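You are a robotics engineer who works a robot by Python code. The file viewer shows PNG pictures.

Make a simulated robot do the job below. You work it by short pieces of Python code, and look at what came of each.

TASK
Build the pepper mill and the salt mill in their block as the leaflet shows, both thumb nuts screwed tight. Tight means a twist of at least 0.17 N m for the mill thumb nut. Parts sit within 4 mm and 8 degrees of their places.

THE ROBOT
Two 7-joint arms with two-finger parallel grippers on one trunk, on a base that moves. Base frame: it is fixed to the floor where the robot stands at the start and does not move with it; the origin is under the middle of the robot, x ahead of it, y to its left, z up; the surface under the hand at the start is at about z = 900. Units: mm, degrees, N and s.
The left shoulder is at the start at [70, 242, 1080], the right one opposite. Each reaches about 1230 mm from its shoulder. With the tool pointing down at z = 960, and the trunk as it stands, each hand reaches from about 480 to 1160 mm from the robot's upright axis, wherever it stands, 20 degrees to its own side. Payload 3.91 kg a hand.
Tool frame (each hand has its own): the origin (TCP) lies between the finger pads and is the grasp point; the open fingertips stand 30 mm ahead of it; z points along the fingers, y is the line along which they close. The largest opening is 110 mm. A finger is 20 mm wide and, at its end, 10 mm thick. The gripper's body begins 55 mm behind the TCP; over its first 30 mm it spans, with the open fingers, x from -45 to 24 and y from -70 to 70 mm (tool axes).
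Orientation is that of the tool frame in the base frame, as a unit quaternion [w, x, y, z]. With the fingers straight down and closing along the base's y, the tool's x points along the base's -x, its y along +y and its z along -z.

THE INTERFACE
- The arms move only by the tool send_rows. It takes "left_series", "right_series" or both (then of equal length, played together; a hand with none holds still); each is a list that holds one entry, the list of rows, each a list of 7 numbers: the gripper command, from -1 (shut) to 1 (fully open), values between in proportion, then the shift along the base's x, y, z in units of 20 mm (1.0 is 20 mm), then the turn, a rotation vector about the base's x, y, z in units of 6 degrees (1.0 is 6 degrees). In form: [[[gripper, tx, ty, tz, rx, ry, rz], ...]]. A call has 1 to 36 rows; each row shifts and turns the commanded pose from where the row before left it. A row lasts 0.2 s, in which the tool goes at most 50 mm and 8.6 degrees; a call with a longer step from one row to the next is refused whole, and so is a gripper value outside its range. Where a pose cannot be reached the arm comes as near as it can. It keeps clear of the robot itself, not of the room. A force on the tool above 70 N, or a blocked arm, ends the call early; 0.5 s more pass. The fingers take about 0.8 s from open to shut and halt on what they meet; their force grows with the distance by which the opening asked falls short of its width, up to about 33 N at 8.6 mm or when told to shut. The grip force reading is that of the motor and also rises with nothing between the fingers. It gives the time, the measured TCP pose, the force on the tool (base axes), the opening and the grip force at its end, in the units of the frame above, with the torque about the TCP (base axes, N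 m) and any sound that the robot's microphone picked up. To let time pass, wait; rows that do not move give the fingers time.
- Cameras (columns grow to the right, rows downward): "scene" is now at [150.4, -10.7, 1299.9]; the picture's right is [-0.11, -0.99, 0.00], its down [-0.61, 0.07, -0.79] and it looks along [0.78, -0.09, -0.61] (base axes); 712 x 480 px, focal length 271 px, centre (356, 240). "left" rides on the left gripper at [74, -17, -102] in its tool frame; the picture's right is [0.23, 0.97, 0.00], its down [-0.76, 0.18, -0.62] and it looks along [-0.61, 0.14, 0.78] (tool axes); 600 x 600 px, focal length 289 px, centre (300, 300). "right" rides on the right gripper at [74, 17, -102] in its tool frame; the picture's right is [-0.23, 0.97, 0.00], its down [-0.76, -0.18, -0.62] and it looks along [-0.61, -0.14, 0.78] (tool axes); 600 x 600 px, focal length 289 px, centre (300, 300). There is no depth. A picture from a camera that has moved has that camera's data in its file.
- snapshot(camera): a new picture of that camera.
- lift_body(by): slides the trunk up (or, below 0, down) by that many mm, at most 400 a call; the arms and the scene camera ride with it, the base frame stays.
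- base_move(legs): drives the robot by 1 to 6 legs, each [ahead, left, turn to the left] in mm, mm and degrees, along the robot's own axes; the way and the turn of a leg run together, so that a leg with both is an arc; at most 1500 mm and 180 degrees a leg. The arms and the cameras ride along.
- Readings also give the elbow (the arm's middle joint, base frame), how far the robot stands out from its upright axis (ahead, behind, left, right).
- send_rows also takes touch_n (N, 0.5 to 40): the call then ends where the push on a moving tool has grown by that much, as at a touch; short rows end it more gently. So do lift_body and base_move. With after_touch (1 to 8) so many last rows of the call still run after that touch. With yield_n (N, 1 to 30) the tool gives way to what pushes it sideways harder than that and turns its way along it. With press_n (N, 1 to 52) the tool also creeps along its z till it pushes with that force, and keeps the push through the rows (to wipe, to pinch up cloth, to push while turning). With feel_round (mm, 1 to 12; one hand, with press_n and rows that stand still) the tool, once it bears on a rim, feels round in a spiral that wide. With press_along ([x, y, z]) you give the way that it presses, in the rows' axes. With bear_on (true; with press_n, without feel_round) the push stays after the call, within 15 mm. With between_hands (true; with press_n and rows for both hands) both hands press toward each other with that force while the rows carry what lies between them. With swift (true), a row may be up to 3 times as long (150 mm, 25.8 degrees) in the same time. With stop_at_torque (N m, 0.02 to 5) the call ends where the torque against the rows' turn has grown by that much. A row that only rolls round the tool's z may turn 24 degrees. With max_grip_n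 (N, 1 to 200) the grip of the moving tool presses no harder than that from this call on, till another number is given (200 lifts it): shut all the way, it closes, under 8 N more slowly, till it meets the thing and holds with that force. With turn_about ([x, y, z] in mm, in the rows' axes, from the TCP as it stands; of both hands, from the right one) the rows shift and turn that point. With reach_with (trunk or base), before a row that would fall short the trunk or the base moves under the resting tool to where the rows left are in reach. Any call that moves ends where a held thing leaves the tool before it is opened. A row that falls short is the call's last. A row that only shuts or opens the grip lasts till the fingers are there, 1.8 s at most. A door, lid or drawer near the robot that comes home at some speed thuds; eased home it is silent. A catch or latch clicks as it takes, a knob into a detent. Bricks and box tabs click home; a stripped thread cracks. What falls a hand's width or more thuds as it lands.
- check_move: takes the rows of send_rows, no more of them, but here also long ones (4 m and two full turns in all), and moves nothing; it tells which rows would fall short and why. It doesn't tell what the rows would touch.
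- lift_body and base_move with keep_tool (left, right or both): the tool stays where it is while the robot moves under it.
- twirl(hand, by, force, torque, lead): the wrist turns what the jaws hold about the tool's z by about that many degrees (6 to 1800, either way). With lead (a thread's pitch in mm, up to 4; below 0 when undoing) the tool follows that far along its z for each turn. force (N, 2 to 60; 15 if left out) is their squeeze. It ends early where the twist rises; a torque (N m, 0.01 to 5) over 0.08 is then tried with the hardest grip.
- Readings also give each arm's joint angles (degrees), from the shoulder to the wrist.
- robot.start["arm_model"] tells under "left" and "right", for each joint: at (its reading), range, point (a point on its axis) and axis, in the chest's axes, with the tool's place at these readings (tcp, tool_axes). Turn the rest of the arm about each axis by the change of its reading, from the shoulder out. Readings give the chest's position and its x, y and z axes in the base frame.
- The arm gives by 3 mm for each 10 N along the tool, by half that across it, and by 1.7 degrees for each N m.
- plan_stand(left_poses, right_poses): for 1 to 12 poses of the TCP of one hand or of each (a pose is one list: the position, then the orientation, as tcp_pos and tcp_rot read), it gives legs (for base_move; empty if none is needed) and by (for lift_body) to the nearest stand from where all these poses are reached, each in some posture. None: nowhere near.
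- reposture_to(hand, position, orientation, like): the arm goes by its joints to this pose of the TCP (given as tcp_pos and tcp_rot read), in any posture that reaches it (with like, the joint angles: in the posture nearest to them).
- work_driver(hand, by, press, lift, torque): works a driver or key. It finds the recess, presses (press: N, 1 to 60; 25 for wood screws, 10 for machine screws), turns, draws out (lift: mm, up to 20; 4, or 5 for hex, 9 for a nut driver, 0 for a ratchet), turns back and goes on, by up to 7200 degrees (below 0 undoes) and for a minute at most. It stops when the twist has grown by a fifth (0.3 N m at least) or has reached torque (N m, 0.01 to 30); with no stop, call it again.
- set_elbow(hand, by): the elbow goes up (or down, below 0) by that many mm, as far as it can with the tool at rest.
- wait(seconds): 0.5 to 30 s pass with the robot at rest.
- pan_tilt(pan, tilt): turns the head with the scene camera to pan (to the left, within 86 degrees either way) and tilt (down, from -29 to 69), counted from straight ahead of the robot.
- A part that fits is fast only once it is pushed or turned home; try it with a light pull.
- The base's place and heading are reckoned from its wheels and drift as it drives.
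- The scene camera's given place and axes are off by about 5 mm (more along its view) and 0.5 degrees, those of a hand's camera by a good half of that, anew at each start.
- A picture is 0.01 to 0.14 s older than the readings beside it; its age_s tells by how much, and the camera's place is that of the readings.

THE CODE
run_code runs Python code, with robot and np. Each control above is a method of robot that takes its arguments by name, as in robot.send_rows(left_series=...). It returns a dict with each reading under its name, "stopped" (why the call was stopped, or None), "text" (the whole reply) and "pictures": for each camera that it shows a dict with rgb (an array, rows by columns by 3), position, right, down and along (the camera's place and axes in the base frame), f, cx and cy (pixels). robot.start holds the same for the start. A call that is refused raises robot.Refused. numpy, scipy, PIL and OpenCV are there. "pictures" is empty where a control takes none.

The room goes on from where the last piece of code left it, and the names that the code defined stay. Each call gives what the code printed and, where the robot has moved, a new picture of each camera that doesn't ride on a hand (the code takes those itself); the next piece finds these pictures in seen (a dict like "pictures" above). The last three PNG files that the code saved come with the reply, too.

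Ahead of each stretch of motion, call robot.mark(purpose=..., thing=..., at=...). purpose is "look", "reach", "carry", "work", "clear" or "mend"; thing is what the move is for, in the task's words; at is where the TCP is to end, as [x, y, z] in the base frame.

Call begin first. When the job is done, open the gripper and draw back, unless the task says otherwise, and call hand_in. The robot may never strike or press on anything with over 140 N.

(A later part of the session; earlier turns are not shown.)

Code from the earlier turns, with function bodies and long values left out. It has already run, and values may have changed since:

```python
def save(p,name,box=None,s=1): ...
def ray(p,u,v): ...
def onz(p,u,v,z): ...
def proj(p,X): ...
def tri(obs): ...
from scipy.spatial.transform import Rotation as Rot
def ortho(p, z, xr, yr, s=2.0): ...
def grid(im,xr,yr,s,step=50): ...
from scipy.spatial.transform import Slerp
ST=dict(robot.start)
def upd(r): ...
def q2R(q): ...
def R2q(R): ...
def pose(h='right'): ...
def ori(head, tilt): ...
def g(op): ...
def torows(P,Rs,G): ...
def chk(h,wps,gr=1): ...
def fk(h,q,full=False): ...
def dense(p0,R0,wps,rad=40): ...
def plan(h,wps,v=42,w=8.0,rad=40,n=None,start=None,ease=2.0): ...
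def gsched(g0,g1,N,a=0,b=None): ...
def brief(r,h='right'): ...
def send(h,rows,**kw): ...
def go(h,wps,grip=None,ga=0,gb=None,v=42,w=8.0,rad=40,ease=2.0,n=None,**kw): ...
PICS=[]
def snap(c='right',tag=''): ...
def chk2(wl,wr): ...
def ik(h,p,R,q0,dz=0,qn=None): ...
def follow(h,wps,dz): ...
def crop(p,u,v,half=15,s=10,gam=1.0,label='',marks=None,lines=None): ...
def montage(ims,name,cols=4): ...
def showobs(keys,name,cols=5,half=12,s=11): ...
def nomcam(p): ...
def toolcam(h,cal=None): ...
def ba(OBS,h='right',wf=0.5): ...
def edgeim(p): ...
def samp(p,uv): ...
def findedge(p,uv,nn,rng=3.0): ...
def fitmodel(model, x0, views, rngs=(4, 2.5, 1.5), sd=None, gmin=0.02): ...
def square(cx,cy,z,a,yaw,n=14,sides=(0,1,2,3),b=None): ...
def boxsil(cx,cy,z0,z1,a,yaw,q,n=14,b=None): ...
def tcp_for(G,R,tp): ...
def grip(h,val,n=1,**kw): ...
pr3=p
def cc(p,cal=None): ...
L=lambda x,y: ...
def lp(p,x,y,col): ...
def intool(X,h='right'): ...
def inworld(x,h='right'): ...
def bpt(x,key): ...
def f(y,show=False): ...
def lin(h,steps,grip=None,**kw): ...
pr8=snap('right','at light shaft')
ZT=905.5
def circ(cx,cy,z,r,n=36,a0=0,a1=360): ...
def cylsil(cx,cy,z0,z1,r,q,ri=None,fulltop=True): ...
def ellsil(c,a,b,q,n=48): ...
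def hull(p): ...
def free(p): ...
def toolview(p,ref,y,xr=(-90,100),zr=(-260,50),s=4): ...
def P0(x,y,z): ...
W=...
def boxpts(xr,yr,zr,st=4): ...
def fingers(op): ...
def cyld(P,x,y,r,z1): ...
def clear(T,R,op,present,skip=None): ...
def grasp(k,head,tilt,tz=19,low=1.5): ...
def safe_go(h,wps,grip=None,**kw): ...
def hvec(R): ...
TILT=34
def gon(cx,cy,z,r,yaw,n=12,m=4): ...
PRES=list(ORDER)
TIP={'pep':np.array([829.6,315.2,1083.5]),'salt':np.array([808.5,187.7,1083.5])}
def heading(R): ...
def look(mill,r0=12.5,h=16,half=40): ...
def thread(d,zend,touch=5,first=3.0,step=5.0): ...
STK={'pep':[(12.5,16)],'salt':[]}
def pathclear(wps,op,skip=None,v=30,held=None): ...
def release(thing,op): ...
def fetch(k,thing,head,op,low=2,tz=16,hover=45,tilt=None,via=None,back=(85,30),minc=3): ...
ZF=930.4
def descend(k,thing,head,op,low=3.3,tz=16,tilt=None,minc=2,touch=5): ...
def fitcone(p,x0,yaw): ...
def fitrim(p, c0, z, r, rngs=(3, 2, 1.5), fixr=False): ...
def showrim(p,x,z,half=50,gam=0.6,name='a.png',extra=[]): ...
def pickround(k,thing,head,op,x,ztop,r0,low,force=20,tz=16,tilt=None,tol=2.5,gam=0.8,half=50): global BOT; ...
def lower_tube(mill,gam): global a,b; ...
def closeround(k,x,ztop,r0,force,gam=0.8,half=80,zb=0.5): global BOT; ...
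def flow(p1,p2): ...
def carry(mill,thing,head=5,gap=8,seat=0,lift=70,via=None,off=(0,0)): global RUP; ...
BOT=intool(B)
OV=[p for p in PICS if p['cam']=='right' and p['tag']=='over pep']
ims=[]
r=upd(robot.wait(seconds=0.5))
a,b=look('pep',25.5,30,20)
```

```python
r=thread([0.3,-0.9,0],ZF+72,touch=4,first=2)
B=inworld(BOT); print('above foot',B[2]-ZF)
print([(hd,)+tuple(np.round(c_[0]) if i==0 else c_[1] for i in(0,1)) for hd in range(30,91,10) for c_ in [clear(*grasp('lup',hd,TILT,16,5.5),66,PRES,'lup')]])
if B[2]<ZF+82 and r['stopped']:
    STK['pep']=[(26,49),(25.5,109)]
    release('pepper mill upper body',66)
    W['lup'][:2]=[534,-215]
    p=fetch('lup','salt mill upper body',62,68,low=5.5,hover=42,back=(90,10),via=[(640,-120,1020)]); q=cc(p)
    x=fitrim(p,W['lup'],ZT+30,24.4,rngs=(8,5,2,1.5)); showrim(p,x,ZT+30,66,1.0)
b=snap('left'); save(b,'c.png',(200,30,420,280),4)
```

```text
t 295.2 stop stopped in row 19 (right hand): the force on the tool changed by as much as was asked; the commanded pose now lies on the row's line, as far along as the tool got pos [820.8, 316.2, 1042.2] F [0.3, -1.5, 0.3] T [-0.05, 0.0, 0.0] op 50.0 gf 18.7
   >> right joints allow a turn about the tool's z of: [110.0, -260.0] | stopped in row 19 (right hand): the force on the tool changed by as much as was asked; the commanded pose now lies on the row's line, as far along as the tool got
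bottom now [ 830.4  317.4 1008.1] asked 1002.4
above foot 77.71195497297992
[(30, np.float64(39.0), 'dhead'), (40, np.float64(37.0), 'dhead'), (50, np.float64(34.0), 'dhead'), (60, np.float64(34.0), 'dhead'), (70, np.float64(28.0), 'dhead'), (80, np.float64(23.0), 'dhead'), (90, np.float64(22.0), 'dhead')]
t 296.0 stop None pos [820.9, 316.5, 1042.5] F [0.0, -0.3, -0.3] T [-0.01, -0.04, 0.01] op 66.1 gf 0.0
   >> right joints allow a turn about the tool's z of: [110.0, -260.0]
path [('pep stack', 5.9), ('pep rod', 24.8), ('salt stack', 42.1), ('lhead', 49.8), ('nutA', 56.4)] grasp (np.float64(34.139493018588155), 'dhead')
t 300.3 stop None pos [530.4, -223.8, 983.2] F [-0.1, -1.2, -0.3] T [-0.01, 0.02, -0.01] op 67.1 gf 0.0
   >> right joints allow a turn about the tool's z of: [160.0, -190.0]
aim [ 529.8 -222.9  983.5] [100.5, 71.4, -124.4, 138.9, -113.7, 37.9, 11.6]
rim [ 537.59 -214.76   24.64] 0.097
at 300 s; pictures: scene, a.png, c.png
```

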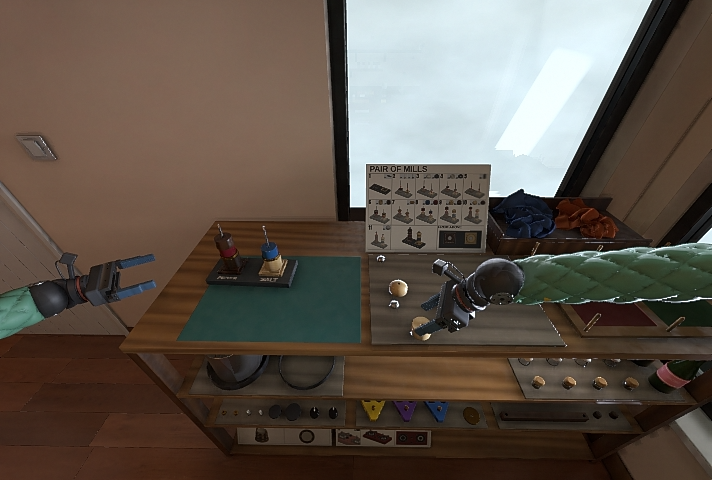

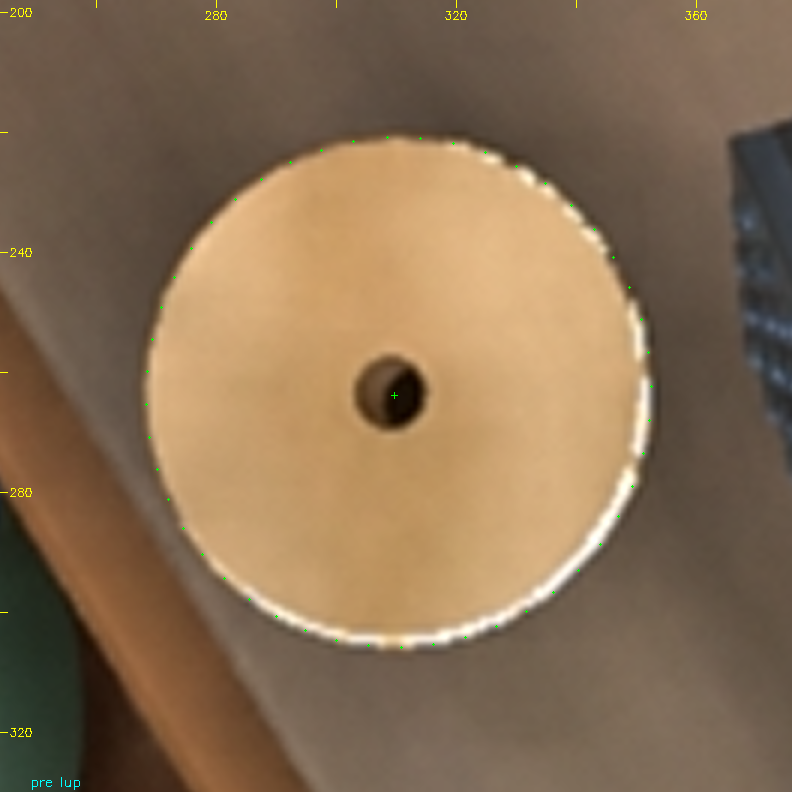

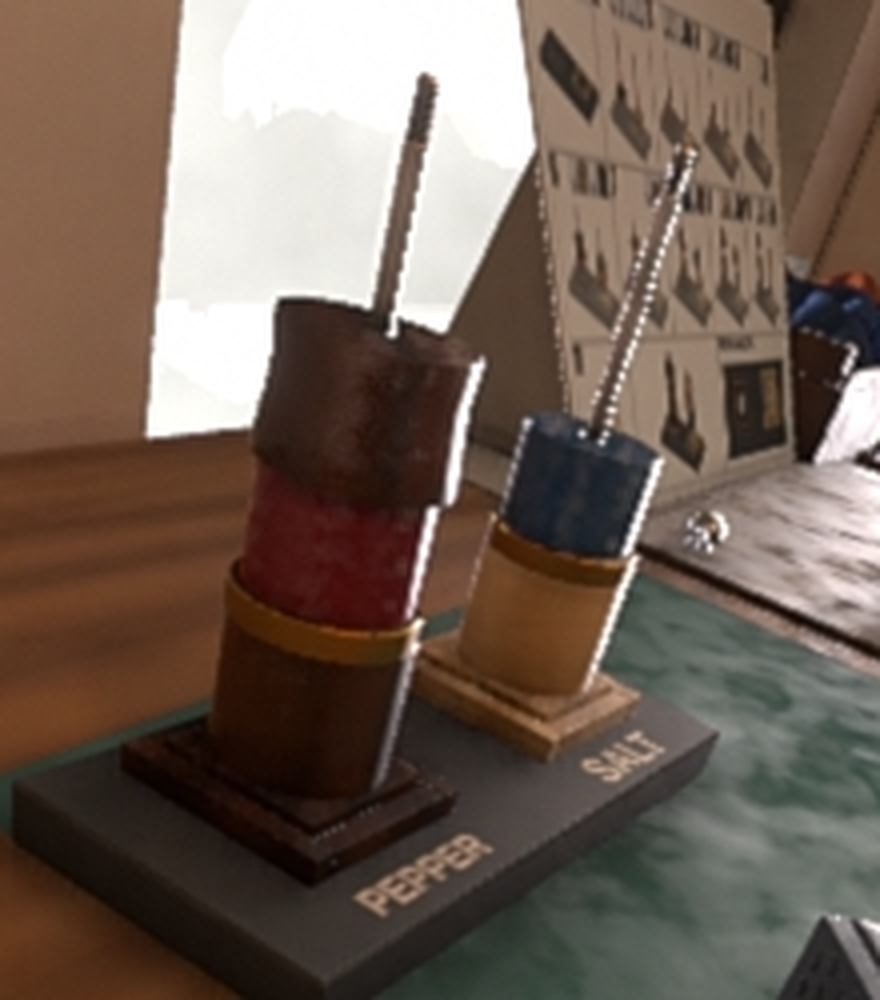

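```python
def carry(mill,thing,head=5,gap=8,seat=0,lift=70,via=None,off=(0,0),rh=26):
    global RUP
    p0,R0=pose(); RUP=R0.inv().apply([0,0,1.])
    R_=Rot.from_euler('z',head-heading(R0),degrees=True)*R0; sl=Slerp([0,1],Rot.concatenate([R0,R_]))
    T_=tcp_for(TIP[mill]+[off[0],off[1],gap],R_,BOT)
    wps=[(p0+[0,0,lift],R0,40)]+[(v,sl(0.4),150) for v in(via or [])]
    wps+=[(T_+[-75,-170,18],R_,80),(T_+[-20,-30,20],R_,30),(T_,R_)] if mill=='pep' else [(T_+[-25,-45,20],R_,40),(T_,R_)]
    held=R0.inv().apply(circ(0,0,0,rh)[0])+BOT
    c1=pathclear(wps,ST['right_opening'],held=held); print('path',c1)
    if c1[0][1]<8: raise RuntimeError('tight')
    robot.mark(purpose='carry',thing=thing,at=tcp_for([*TIP[mill][:2],ZF+seat],R_,BOT).round(1).tolist())
    r=safe_go('right',wps,v=45,ease=3.5)
    print('aim',T_.round(1),'bottom-tip',(inworld(BOT)-TIP[mill]).round(1),'lean',np.degrees(pose()[1].apply(RUP)[:2]).round(2),ST['right_joint angles'])
p=pickround('lup','salt mill upper body',62,66,x,30,24.6,5.5,gam=1.0,half=66)
assert 46<ST['right_opening']<52
carry('salt','salt mill upper body',head=5,gap=8,seat=78,lift=70,via=[(650,-110,1070)],off=(0,-0.7))
a,b=look('salt',25.5,30,20)
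```

```text
clear (np.float64(34.13283952012394), 'dhead')
t 302.7 stop None pos [532.3, -221.7, 940.8] F [-0.6, -0.2, -0.3] T [-0.02, -0.05, -0.01] op 66.2 gf 0.0
   >> right joints allow a turn about the tool's z of: [160.0, -190.0]
aim [ 533.4 -222.7  941.5]
rim [ 536.94 -213.06   24.3 ] 0.111
in tool [ 1.2  0.1 15.9] low [ 536.1 -214.3  910.3]
t 303.9 stop None pos [532.3, -221.9, 940.8] F [-0.1, 0.5, -0.2] T [0.0, 0.0, 0.01] op 50.6 gf 18.8
   >> right joints allow a turn about the tool's z of: [160.0, -190.0]
rim [ 536.69 -212.89   24.39] 0.152
bottom in tool [-11.1  -0.1  34.5]
path [('salt rod', 16.6), ('dhead', 36.7), ('nutA', 57.4), ('lhead', 73.8), ('salt stack', 82.1)]
t 307.7 stop None pos [795.6, 183.2, 1127.1] F [0.0, 0.0, -0.7] T [0.01, -0.03, 0.0] op 50.6 gf 19.3
   >> right joints allow a turn about the tool's z of: [120.0, -270.0]
aim [ 797.5  184.1 1126.3] bottom-tip [-1.8 -1.7  8.8] lean [-0.04  0.17] [98.9, 12.2, -100.5, 98.9, -117.7, 76.0, 87.4]
at 308 s; pictures: scene, c.png, a.png
```

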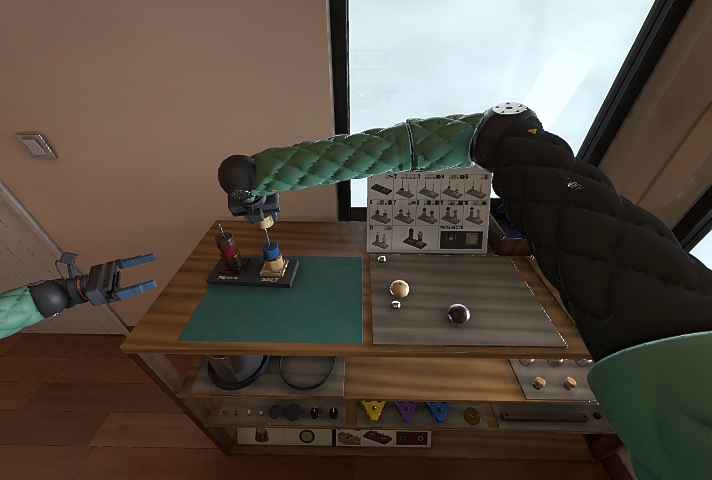

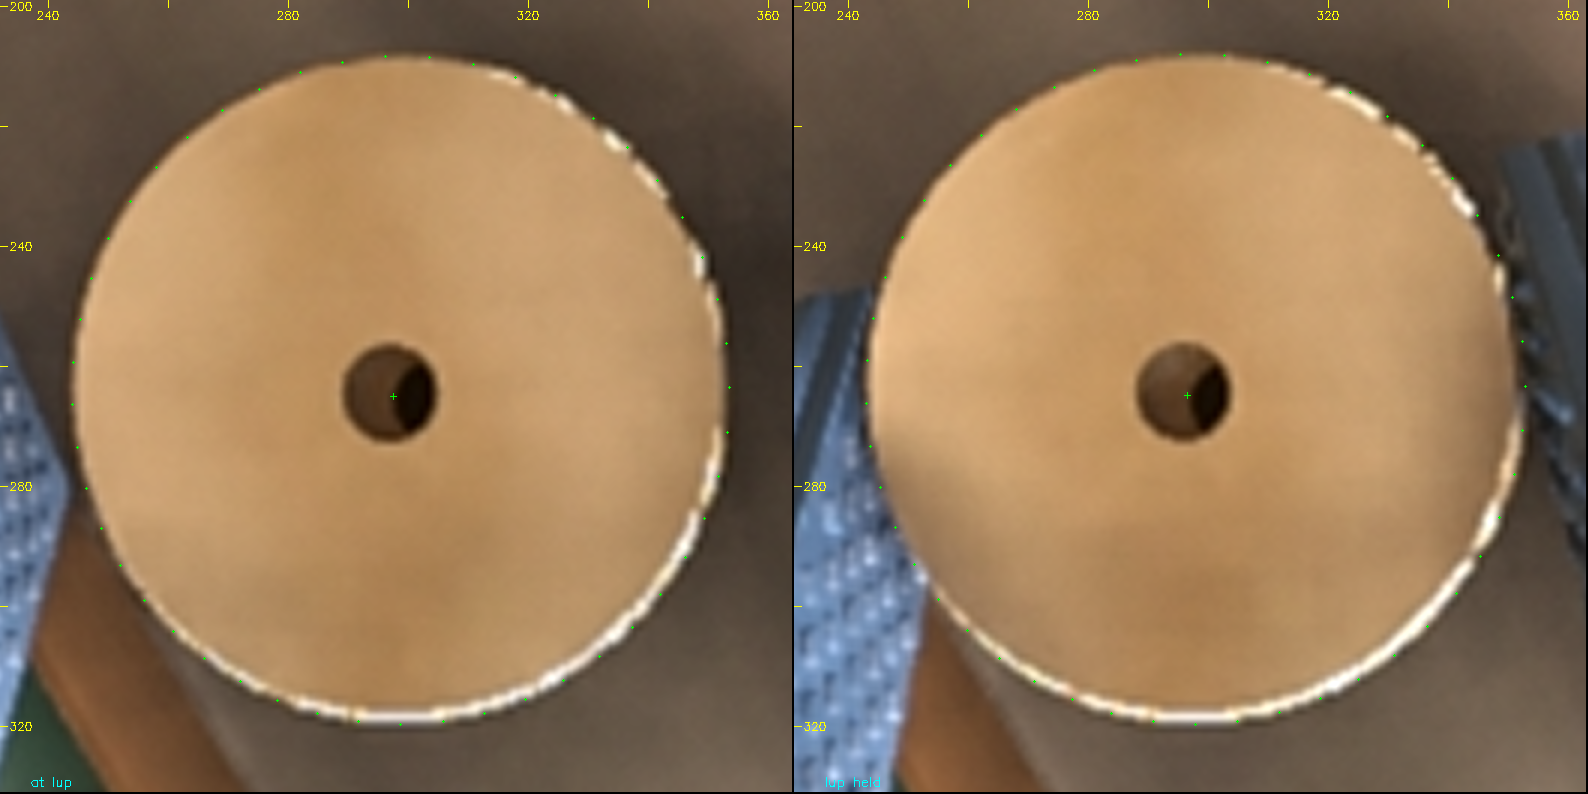

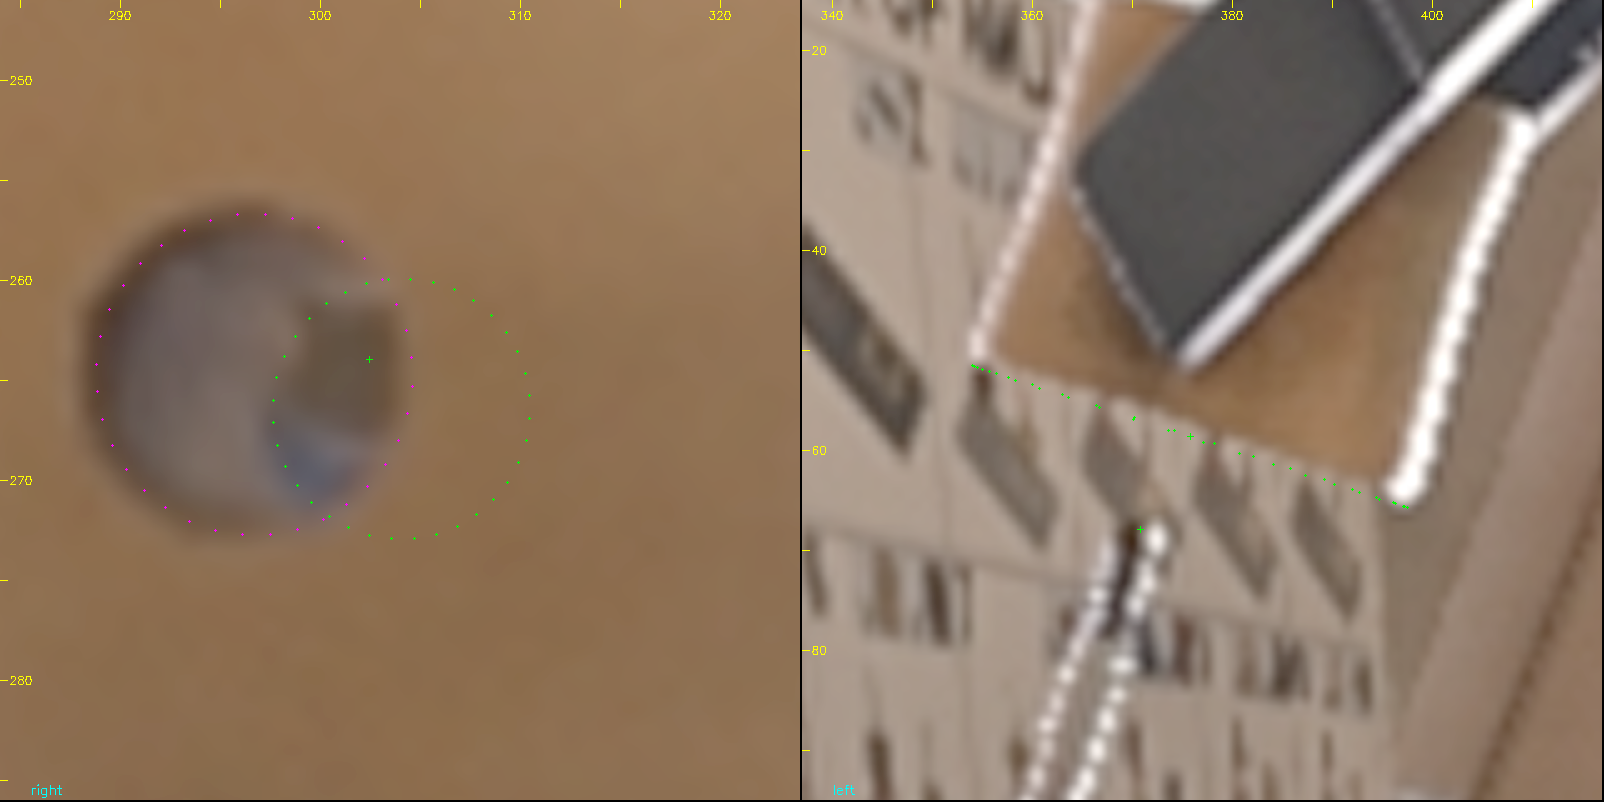

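```python
def thread(d,zend,touch=5,first=3.0,step=5.0,n1=3):
    B=inworld(BOT); dz=B[2]-zend
    n=int(np.ceil((dz-first)/step))
    r=lin('right',[((d[0],d[1],-first),n1),((0,0,-(dz-first)),n)],touch_n=touch)
    print('bottom now',inworld(BOT).round(1),'asked',round(zend,1)); return r
B=inworld(BOT); B=onz(cc(a),303.7,266.1,B[2]); BOT=intool(B); t=onz(cc(a),301.8,264.3,B[2]-9); d=t-B; print(t.round(1),d.round(2))
r=thread(d*0.9,ZF+72,touch=4,first=4)
B=inworld(BOT); print('above foot',B[2]-ZF)
if B[2]<ZF+82 and r['stopped']:
    STK['salt']=[(26,49),(25.5,109)]
    release('salt mill upper body',66)
    W['dhead'][:2]=[573.3,-324.4]
    p=fetch('dhead','pepper mill head',30,68,low=5,hover=44,back=(90,10),via=[(650,-170,1020)]); q=cc(p)
    x=fitrim(p,W['dhead'],ZT+15,26.5,rngs=(8,5,2,1.5)); showrim(p,x,ZT+15,66,0.7,extra=[proj(q,circ(x[0],x[1],ZT+33,3.5)[0])])
b=snap('left'); save(b,'c.png',(200,30,420,280),4)
```

```text
[ 807.3  186.4 1083.3] [ 1.47  1.94 -9.  ]
t 312.5 stop stopped in row 21 (right hand): the force on the tool changed by as much as was asked; the commanded pose now lies on the row's line, as far along as the tool got pos [798.9, 185.4, 1043.7] F [-0.9, -0.2, 1.1] T [0.01, -0.04, 0.04] op 50.6 gf 19.5
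   >> right joints allow a turn about the tool's z of: [120.0, -270.0] | stopped in row 21 (right hand): the force on the tool changed by as much as was asked; the commanded pose now lies on the row's line, as far along as the tool got
bottom now [ 809.1  186.7 1008.9] asked 1002.4
above foot 78.5038438803191
t 313.3 stop None pos [799.0, 185.1, 1044.2] F [-0.9, 0.8, -0.9] T [-0.01, 0.0, -0.02] op 65.6 gf 0.2
   >> right joints allow a turn about the tool's z of: [120.0, -270.0]
path [('salt stack', 8.4), ('salt rod', 25.6), ('lhead', 49.9), ('pep stack', 58.3), ('nutA', 59.4)] grasp (np.float64(113.70288334533167), 'nutA')
t 317.5 stop None pos [564.8, -328.3, 984.2] F [0.4, -0.7, -0.1] T [0.0, 0.02, 0.0] op 67.8 gf 0.1
   >> right joints allow a turn about the tool's z of: [130.0, -220.0]
aim [ 565.6 -328.9  985. ] [100.6, 81.0, -123.5, 137.8, -129.6, 44.7, 41.6]
rim [ 573.25 -322.92   26.73] 0.334
at 317 s; pictures: scene, a.png, c.png
```

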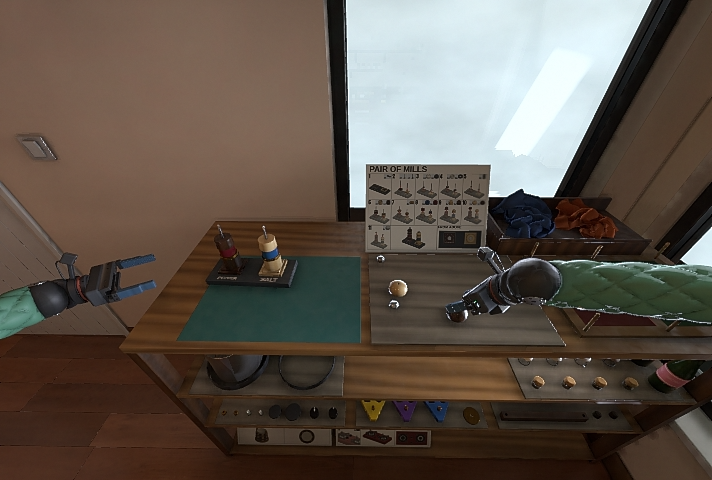

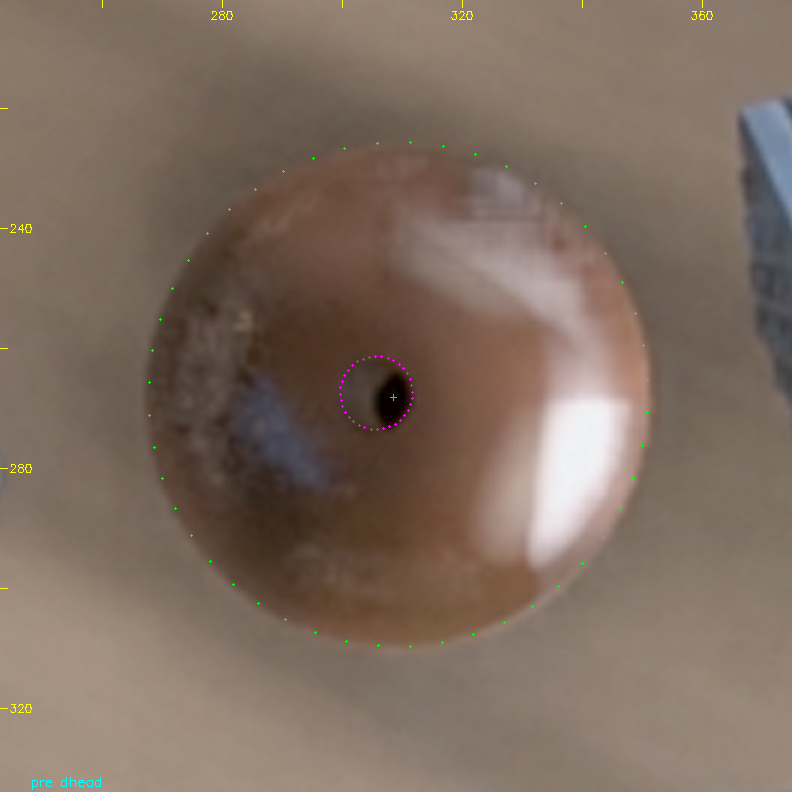

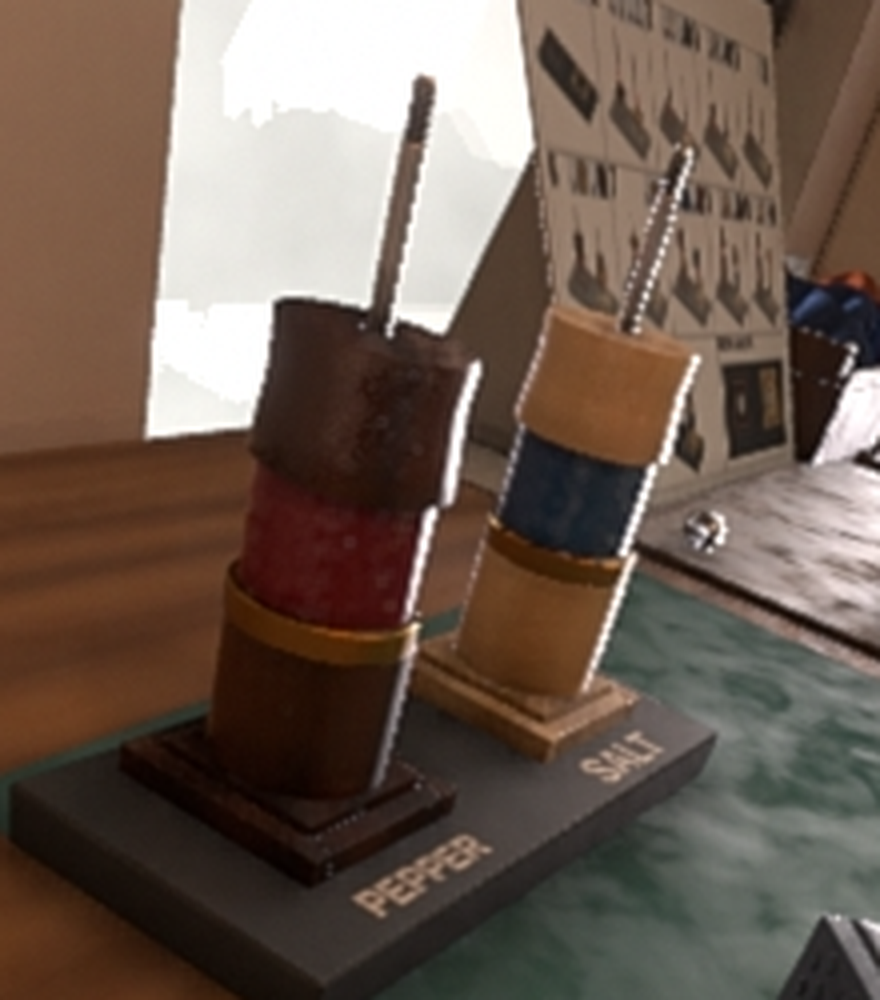

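```python
p=pickround('dhead','pepper mill head',30,68,x,15,26.6,4.8,tz=19,force=22,gam=0.7,half=66)
assert 49<ST['right_opening']<55
carry('pep','pepper mill head',head=5,gap=8,seat=108,lift=70,via=[(660,-170,1075)],off=(0,-0.7))
a,b=look('pep',22,33,20)
```

```text
clear (np.float64(113.8192670589842), 'nutA')
t 319.8 stop None pos [564.3, -329.4, 941.0] F [-0.8, -0.1, -0.1] T [-0.01, -0.01, -0.02] op 67.8 gf 0.0
   >> right joints allow a turn about the tool's z of: [130.0, -220.0]
aim [ 564.1 -328.2  940.8]
rim [ 572.78 -324.03   26.6 ] 0.353
in tool [-0.6 -0.5 18.9] low [ 571.6 -325.3  910.5]
t 321.0 stop None pos [564.2, -329.6, 941.1] F [0.3, 0.6, 0.1] T [0.0, 0.0, -0.01] op 50.6 gf 19.3
   >> right joints allow a turn about the tool's z of: [130.0, -220.0]
rim [ 572.78 -324.19   26.61] 0.273
bottom in tool [-11.1  -0.6  34.8]
path [('pep rod', 18.3), ('salt rod', 26.7), ('pep stack', 52.1), ('salt stack', 67.6), ('lhead', 74.5)]
t 325.7 stop None pos [819.6, 314.0, 1126.4] F [-0.6, -0.5, -0.4] T [0.0, 0.02, -0.01] op 50.5 gf 19.4
   >> right joints allow a turn about the tool's z of: [120.0, -260.0]
aim [ 820.2  312.7 1126.6] bottom-tip [-0.6  0.9  7.8] lean [ 0.01 -0.35] [98.5, -1.9, -100.5, 82.4, -114.7, 75.1, 85.5]
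at 326 s; pictures: scene, c.png, a.png
```

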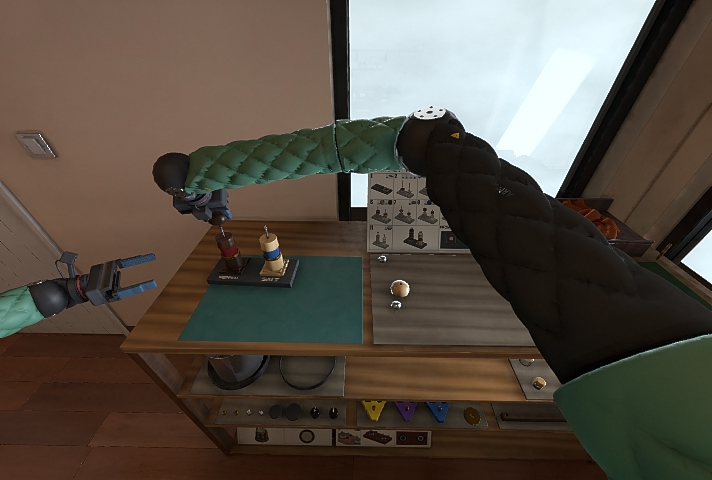

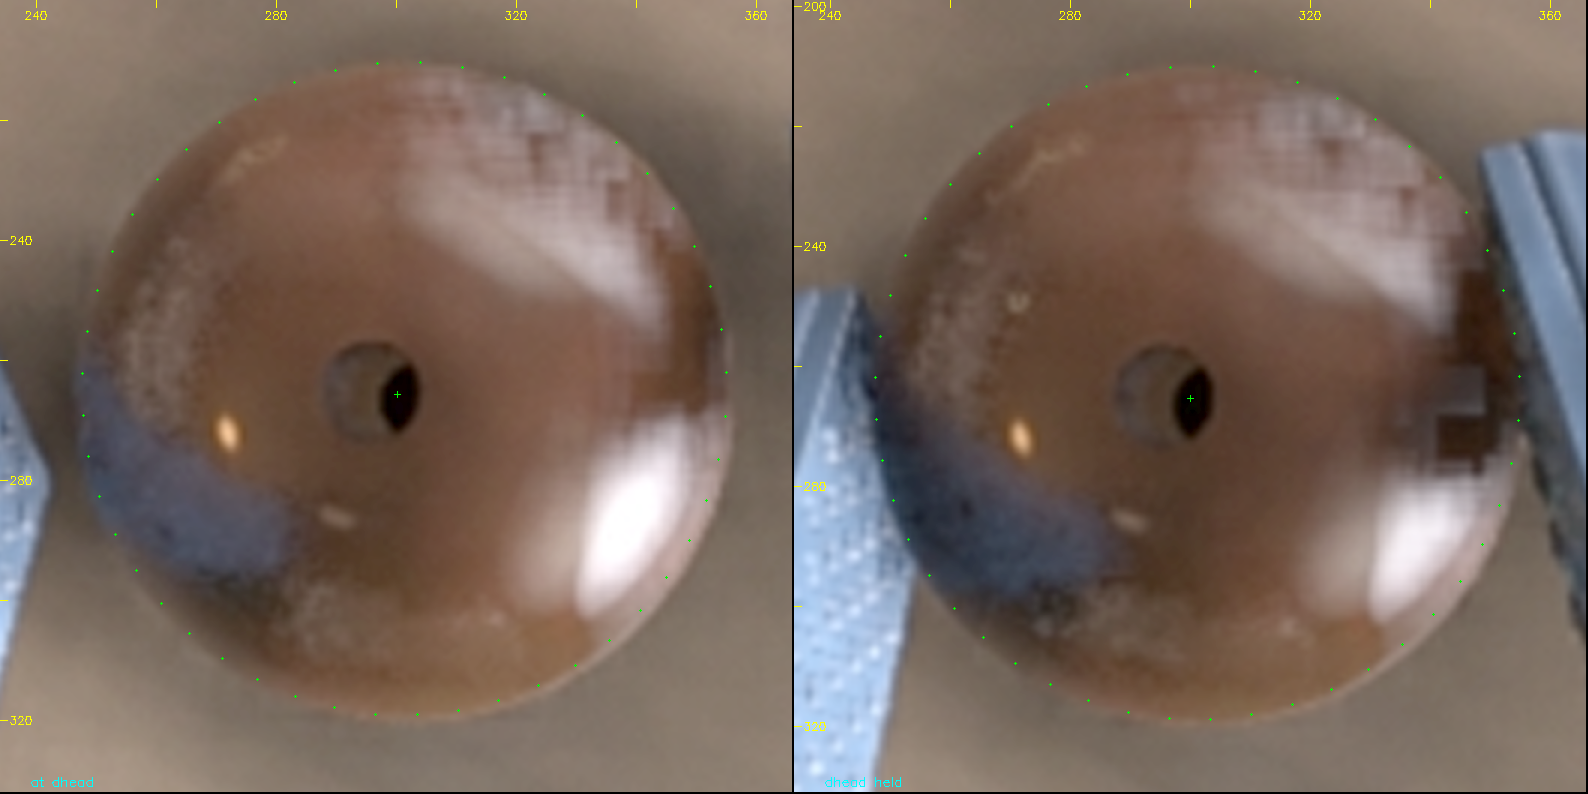

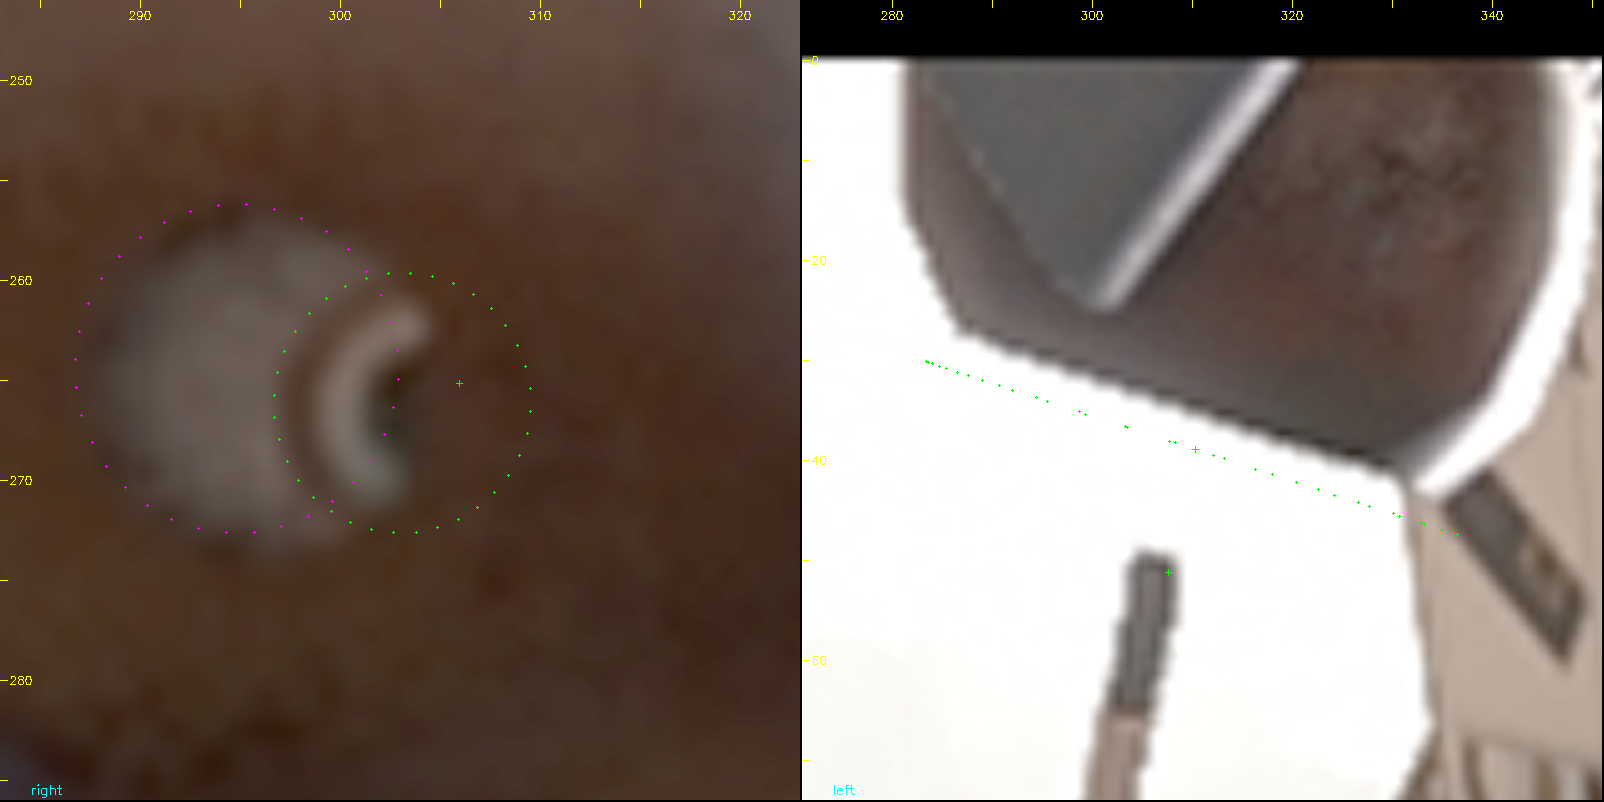

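```python
r=thread([0.3,0.5,0],ZF+102,touch=4,first=3,n1=2)
B=inworld(BOT); print('above foot',B[2]-ZF)
print([(hd,)+tuple(np.round(c_[0]) if i==0 else c_[1] for i in(0,1)) for hd in range(-30,31,10) for c_ in [clear(*grasp('lhead',hd,TILT,19,4.8),68,PRES,'lhead')]])
if B[2]<ZF+113 and r['stopped']:
    STK['pep']=[(26,49),(26.5,142)]
    release('pepper mill head',68)
    p=fetch('lhead','salt mill head',-3,68,low=5,hover=44,back=(95,5),via=[(690,-40,1040)]); q=cc(p)
    x=fitrim(p,W['lhead'],ZT+15,26.6,rngs=(8,5,2,1.5)); showrim(p,x,ZT+15,66,1.0,extra=[proj(q,circ(x[0],x[1],ZT+33,3.5)[0])])
b=snap('left'); save(b,'c.png',(200,30,420,280),4)
```

```text
t 329.1 stop stopped in row 14 (right hand): the force on the tool changed by as much as was asked; the commanded pose now lies on the row's line, as far along as the tool got pos [819.1, 314.9, 1073.7] F [0.0, 0.6, 0.2] T [0.02, -0.03, 0.01] op 50.5 gf 18.9
   >> right joints allow a turn about the tool's z of: [110.0, -260.0] | stopped in row 14 (right hand): the force on the tool changed by as much as was asked; the commanded pose now lies on the row's line, as far along as the tool got
bottom now [ 829.2  316.4 1038.6] asked 1032.4
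above foot 108.20596228871739
[(-30, np.float64(34.0), 'nutA'), (-20, np.float64(34.0), 'nutA'), (-10, np.float64(33.0), 'nutA'), (0, np.float64(27.0), 'nutA'), (10, np.float64(21.0), 'nutA'), (20, np.float64(16.0), 'nutA'), (30, np.float64(10.0), 'nutA')]
t 329.9 stop None pos [820.3, 313.4, 1074.2] F [0.6, 0.4, -0.4] T [-0.01, 0.03, -0.03] op 67.6 gf 0.0
   >> right joints allow a turn about the tool's z of: [110.0, -260.0]
path [('pep stack', 7.1), ('pep rod', 30.6), ('salt stack', 38.6), ('nutA', 53.4), ('salt rod', 59.2)] grasp (np.float64(29.772628423669047), 'nutA')
t 333.6 stop None pos [670.3, -185.8, 983.2] F [0.4, -0.1, -0.2] T [0.01, 0.03, -0.01] op 67.6 gf 0.0
   >> right joints allow a turn about the tool's z of: [130.0, -290.0]
aim [ 669.3 -186.2  985. ] [97.0, 50.2, -118.0, 129.7, -138.4, 69.7, 96.8]
rim [ 677.   -187.26   27.02] 0.133
at 334 s; pictures: scene, a.png, c.png
```

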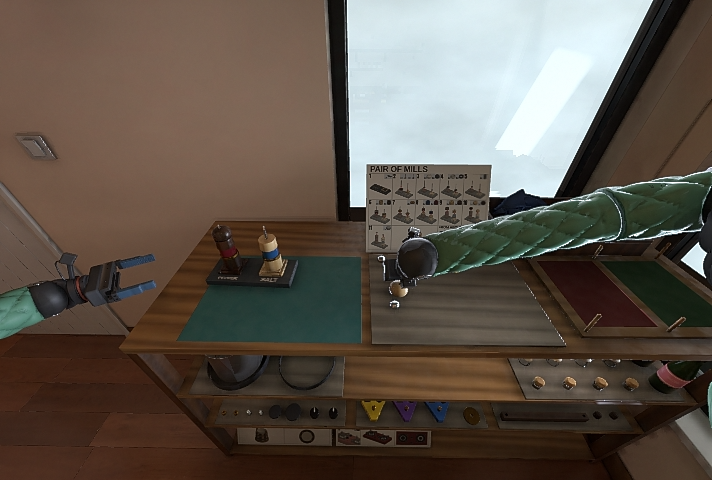

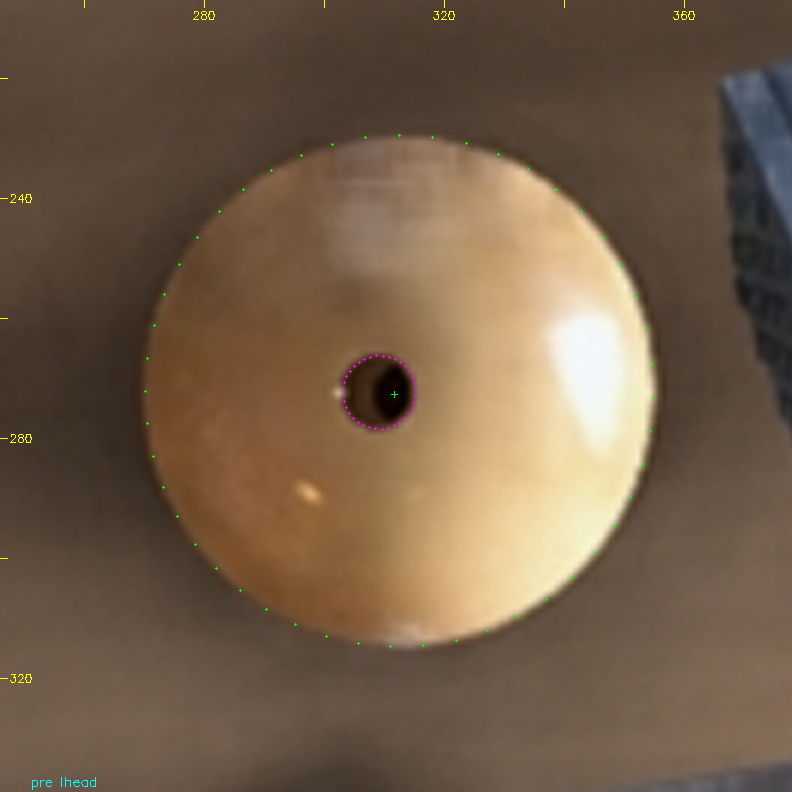

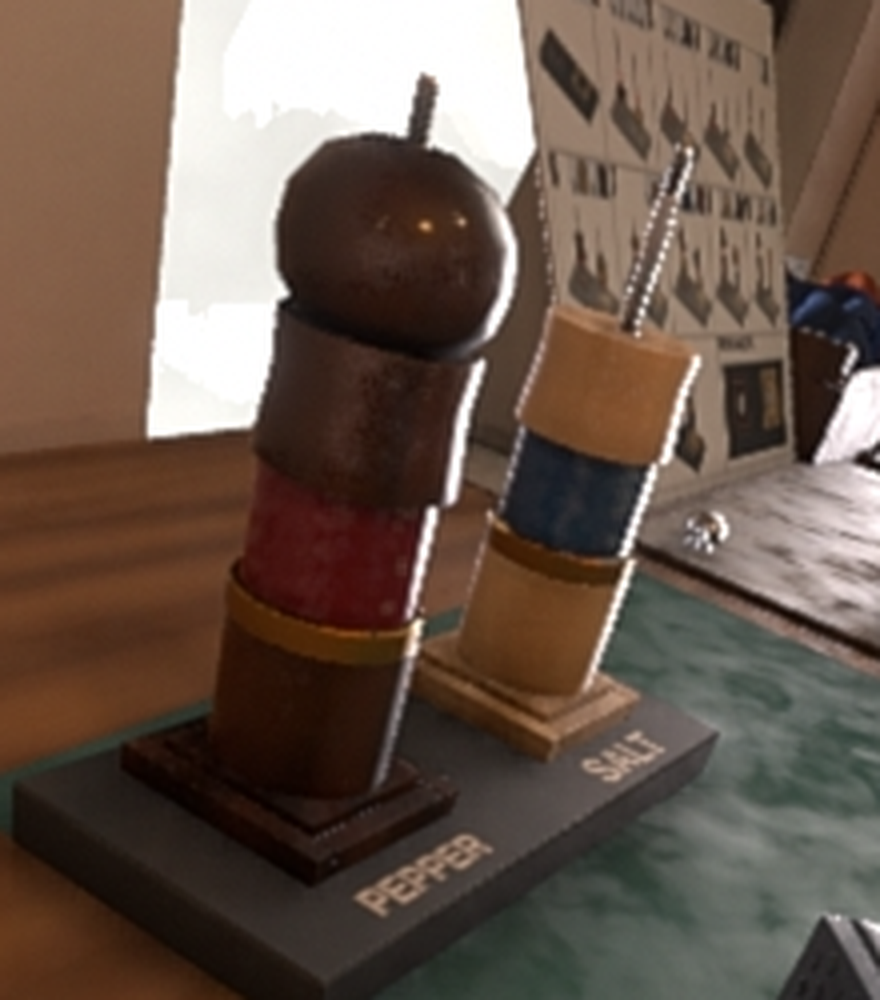

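```python
p=pickround('lhead','salt mill head',-3,68,x,15,26.9,4.8,tz=19,force=22,gam=1.0,half=66)
assert 49<ST['right_opening']<55
carry('salt','salt mill head',head=5,gap=8,seat=108,lift=100,off=(0,-0.7))
a,b=look('salt',19,33,20)
```

```text
clear (np.float64(27.247861068003964), 'nutA')
t 335.8 stop None pos [665.5, -189.9, 942.1] F [-0.3, 0.1, -0.5] T [-0.03, 0.02, -0.02] op 67.6 gf 0.0
   >> right joints allow a turn about the tool's z of: [130.0, -290.0]
aim [ 666.4 -186.7  940.8]
rim [ 675.89 -189.26   27.38] 0.284
in tool [-0.8 -1.2 20. ] low [ 673.8 -190.4  911.6]
t 337.0 stop None pos [665.6, -187.5, 942.0] F [0.2, -0.1, -0.1] T [0.0, 0.02, 0.02] op 50.3 gf 19.7
   >> right joints allow a turn about the tool's z of: [130.0, -290.0]
rim [ 676.45 -187.52   27.29] 0.17
bottom in tool [-11.1  -0.6  35.9]
path [('salt rod', 16.7), ('nutA', 19.6), ('salt stack', 52.1), ('pep stack', 76.1), ('pep rod', 94.7)]
t 340.4 stop None pos [797.8, 184.3, 1126.2] F [-0.4, -0.6, -0.4] T [0.02, 0.02, 0.01] op 50.3 gf 18.8
   >> right joints allow a turn about the tool's z of: [120.0, -270.0]
aim [ 796.6  183.9 1127.5] bottom-tip [ 1.2 -0.3  6.7] lean [-0.1   0.02] [101.8, 11.2, -104.5, 98.5, -115.8, 73.0, 89.7]
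at 340 s; pictures: scene, c.png, a.png
```

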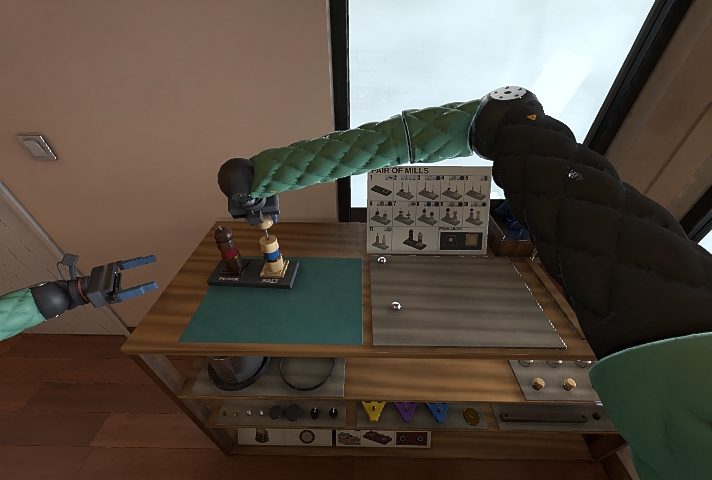

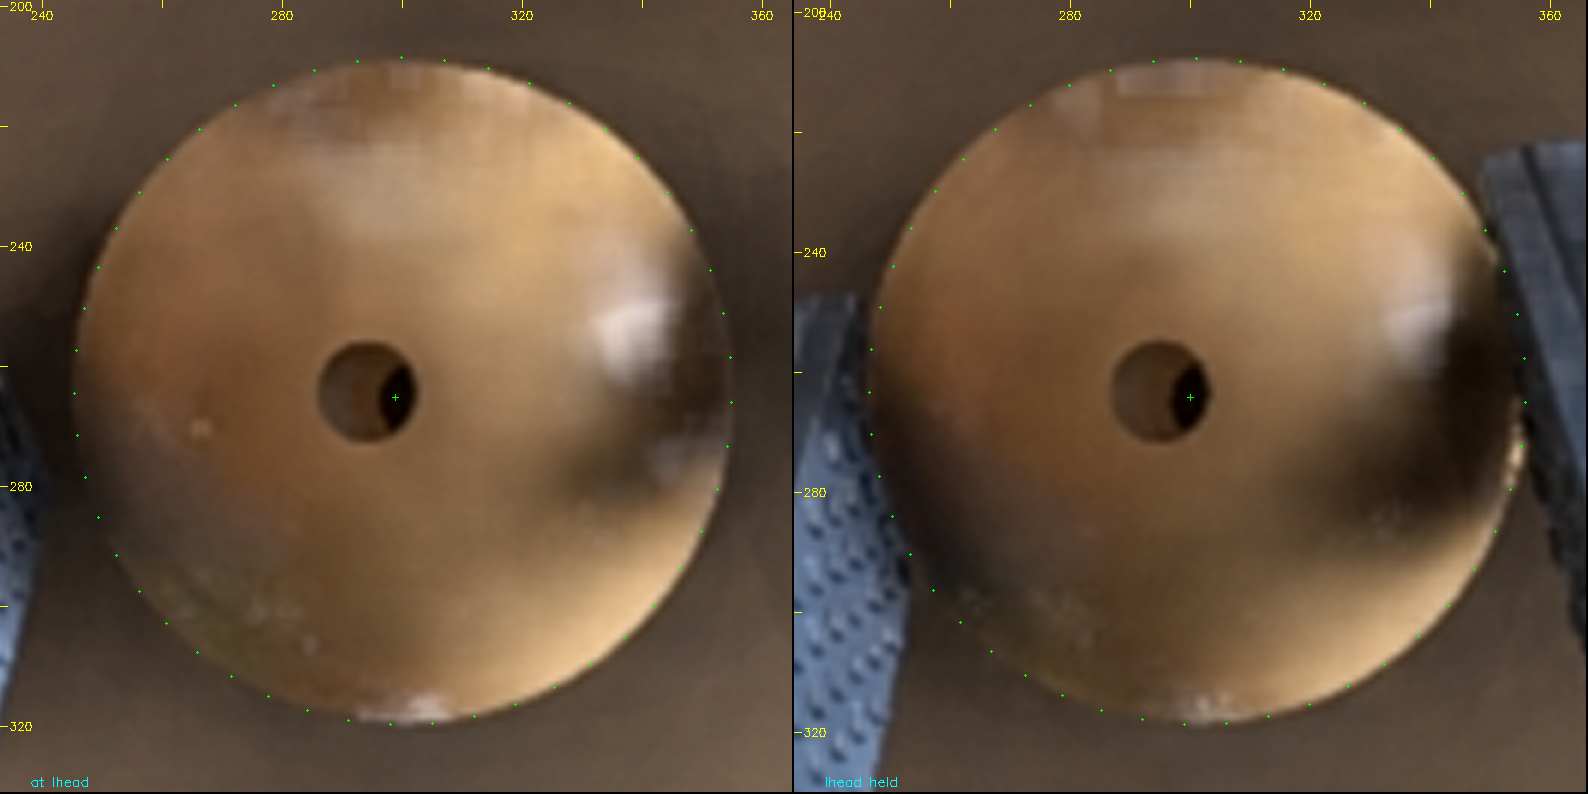

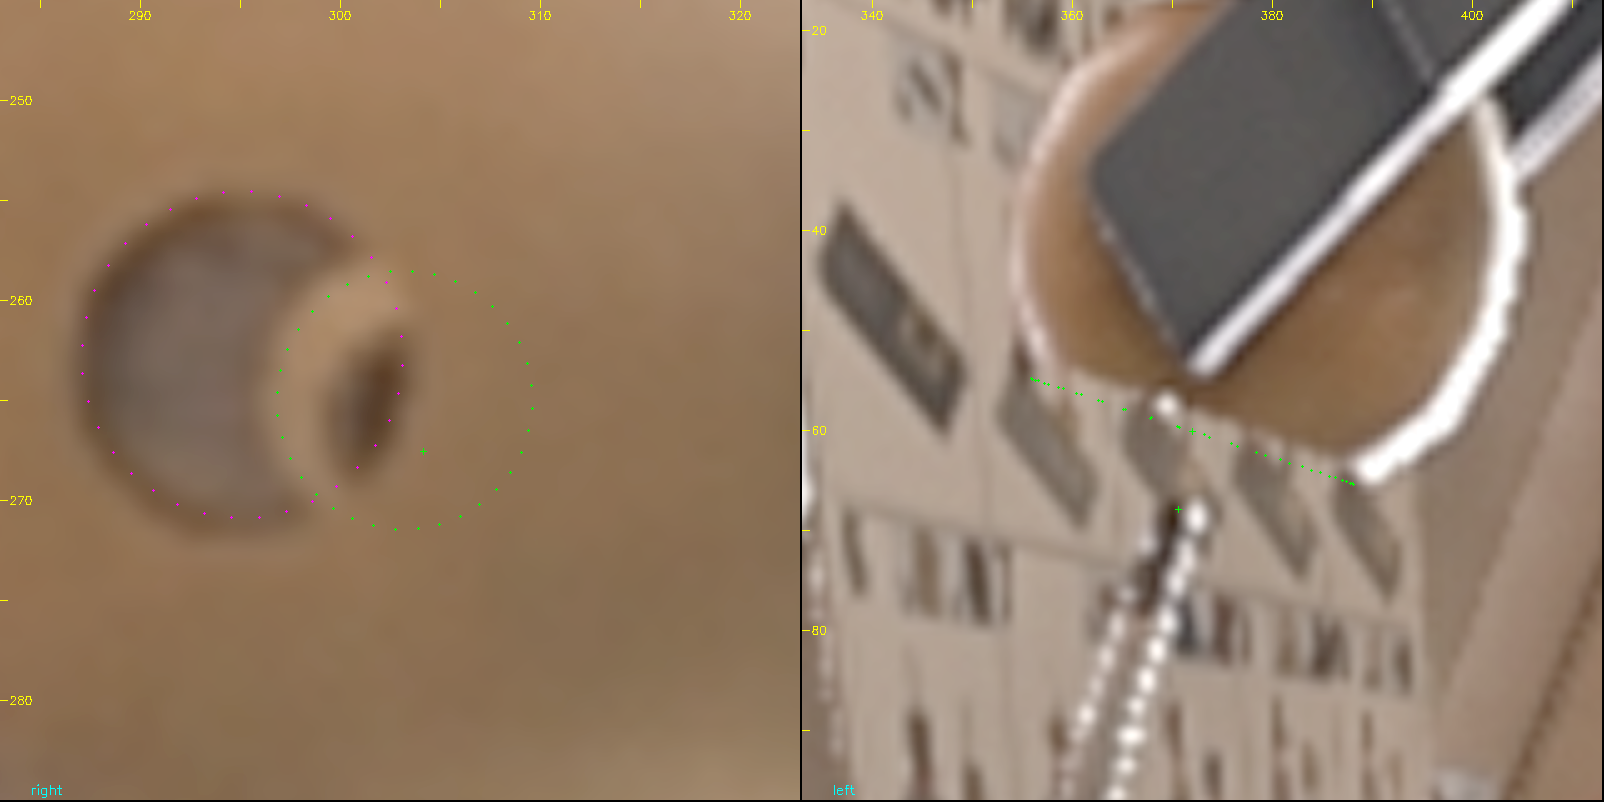

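```python
r=thread([-0.6,0.1,0],ZF+102,touch=4,first=3,n1=2)
B=inworld(BOT); print('above foot',B[2]-ZF)
T={p['tag']:p for p in PICS if p['cam']=='right'}
ims=[]
def nutsil(x,y,z0,r,h,hd,q):
    P1,T1=cylsil(x,y,z0,z0+h,r,q,fulltop=False)
    P2,T2=ellsil(np.array([x,y,z0+h]),r,hd,q); m=P2[:,2]>z0+h
    return np.vstack([P1[30:],P2[m]]),np.vstack([T1[30:],T2[m]])
for p,k in((pr8,'nutB'),(pr3,'nutB'),(T['pre sprA'],'nutB'),(T['pre dup'],'nutB'),(T['dup held'],'nutB'),(T['blue held'],'nutB'),(T['plateA held'],'nutA'),(T['lup held'],'nutA')):
    q=cc(p); ims.append(crop(p,*proj(q,[*W[k][:2],ZT+9]),39,5,0.7,k,[],[proj(q,nutsil(*W[k][:2],ZT,12,11,8,q)[0])]))
montage(ims,'a.png',4)
```

```text
t 343.8 stop stopped in row 13 (right hand): the force on the tool changed by as much as was asked; the commanded pose now lies on the row's line, as far along as the tool got pos [796.8, 186.0, 1072.4] F [0.2, -0.5, 0.0] T [-0.01, 0.01, 0.01] op 50.3 gf 19.3
   >> right joints allow a turn about the tool's z of: [120.0, -270.0] | stopped in row 13 (right hand): the force on the tool changed by as much as was asked; the commanded pose now lies on the row's line, as far along as the tool got
bottom now [ 807.6  187.5 1036.4] asked 1032.4
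above foot 106.02090091274852
at 344 s; pictures: scene, a.png
```

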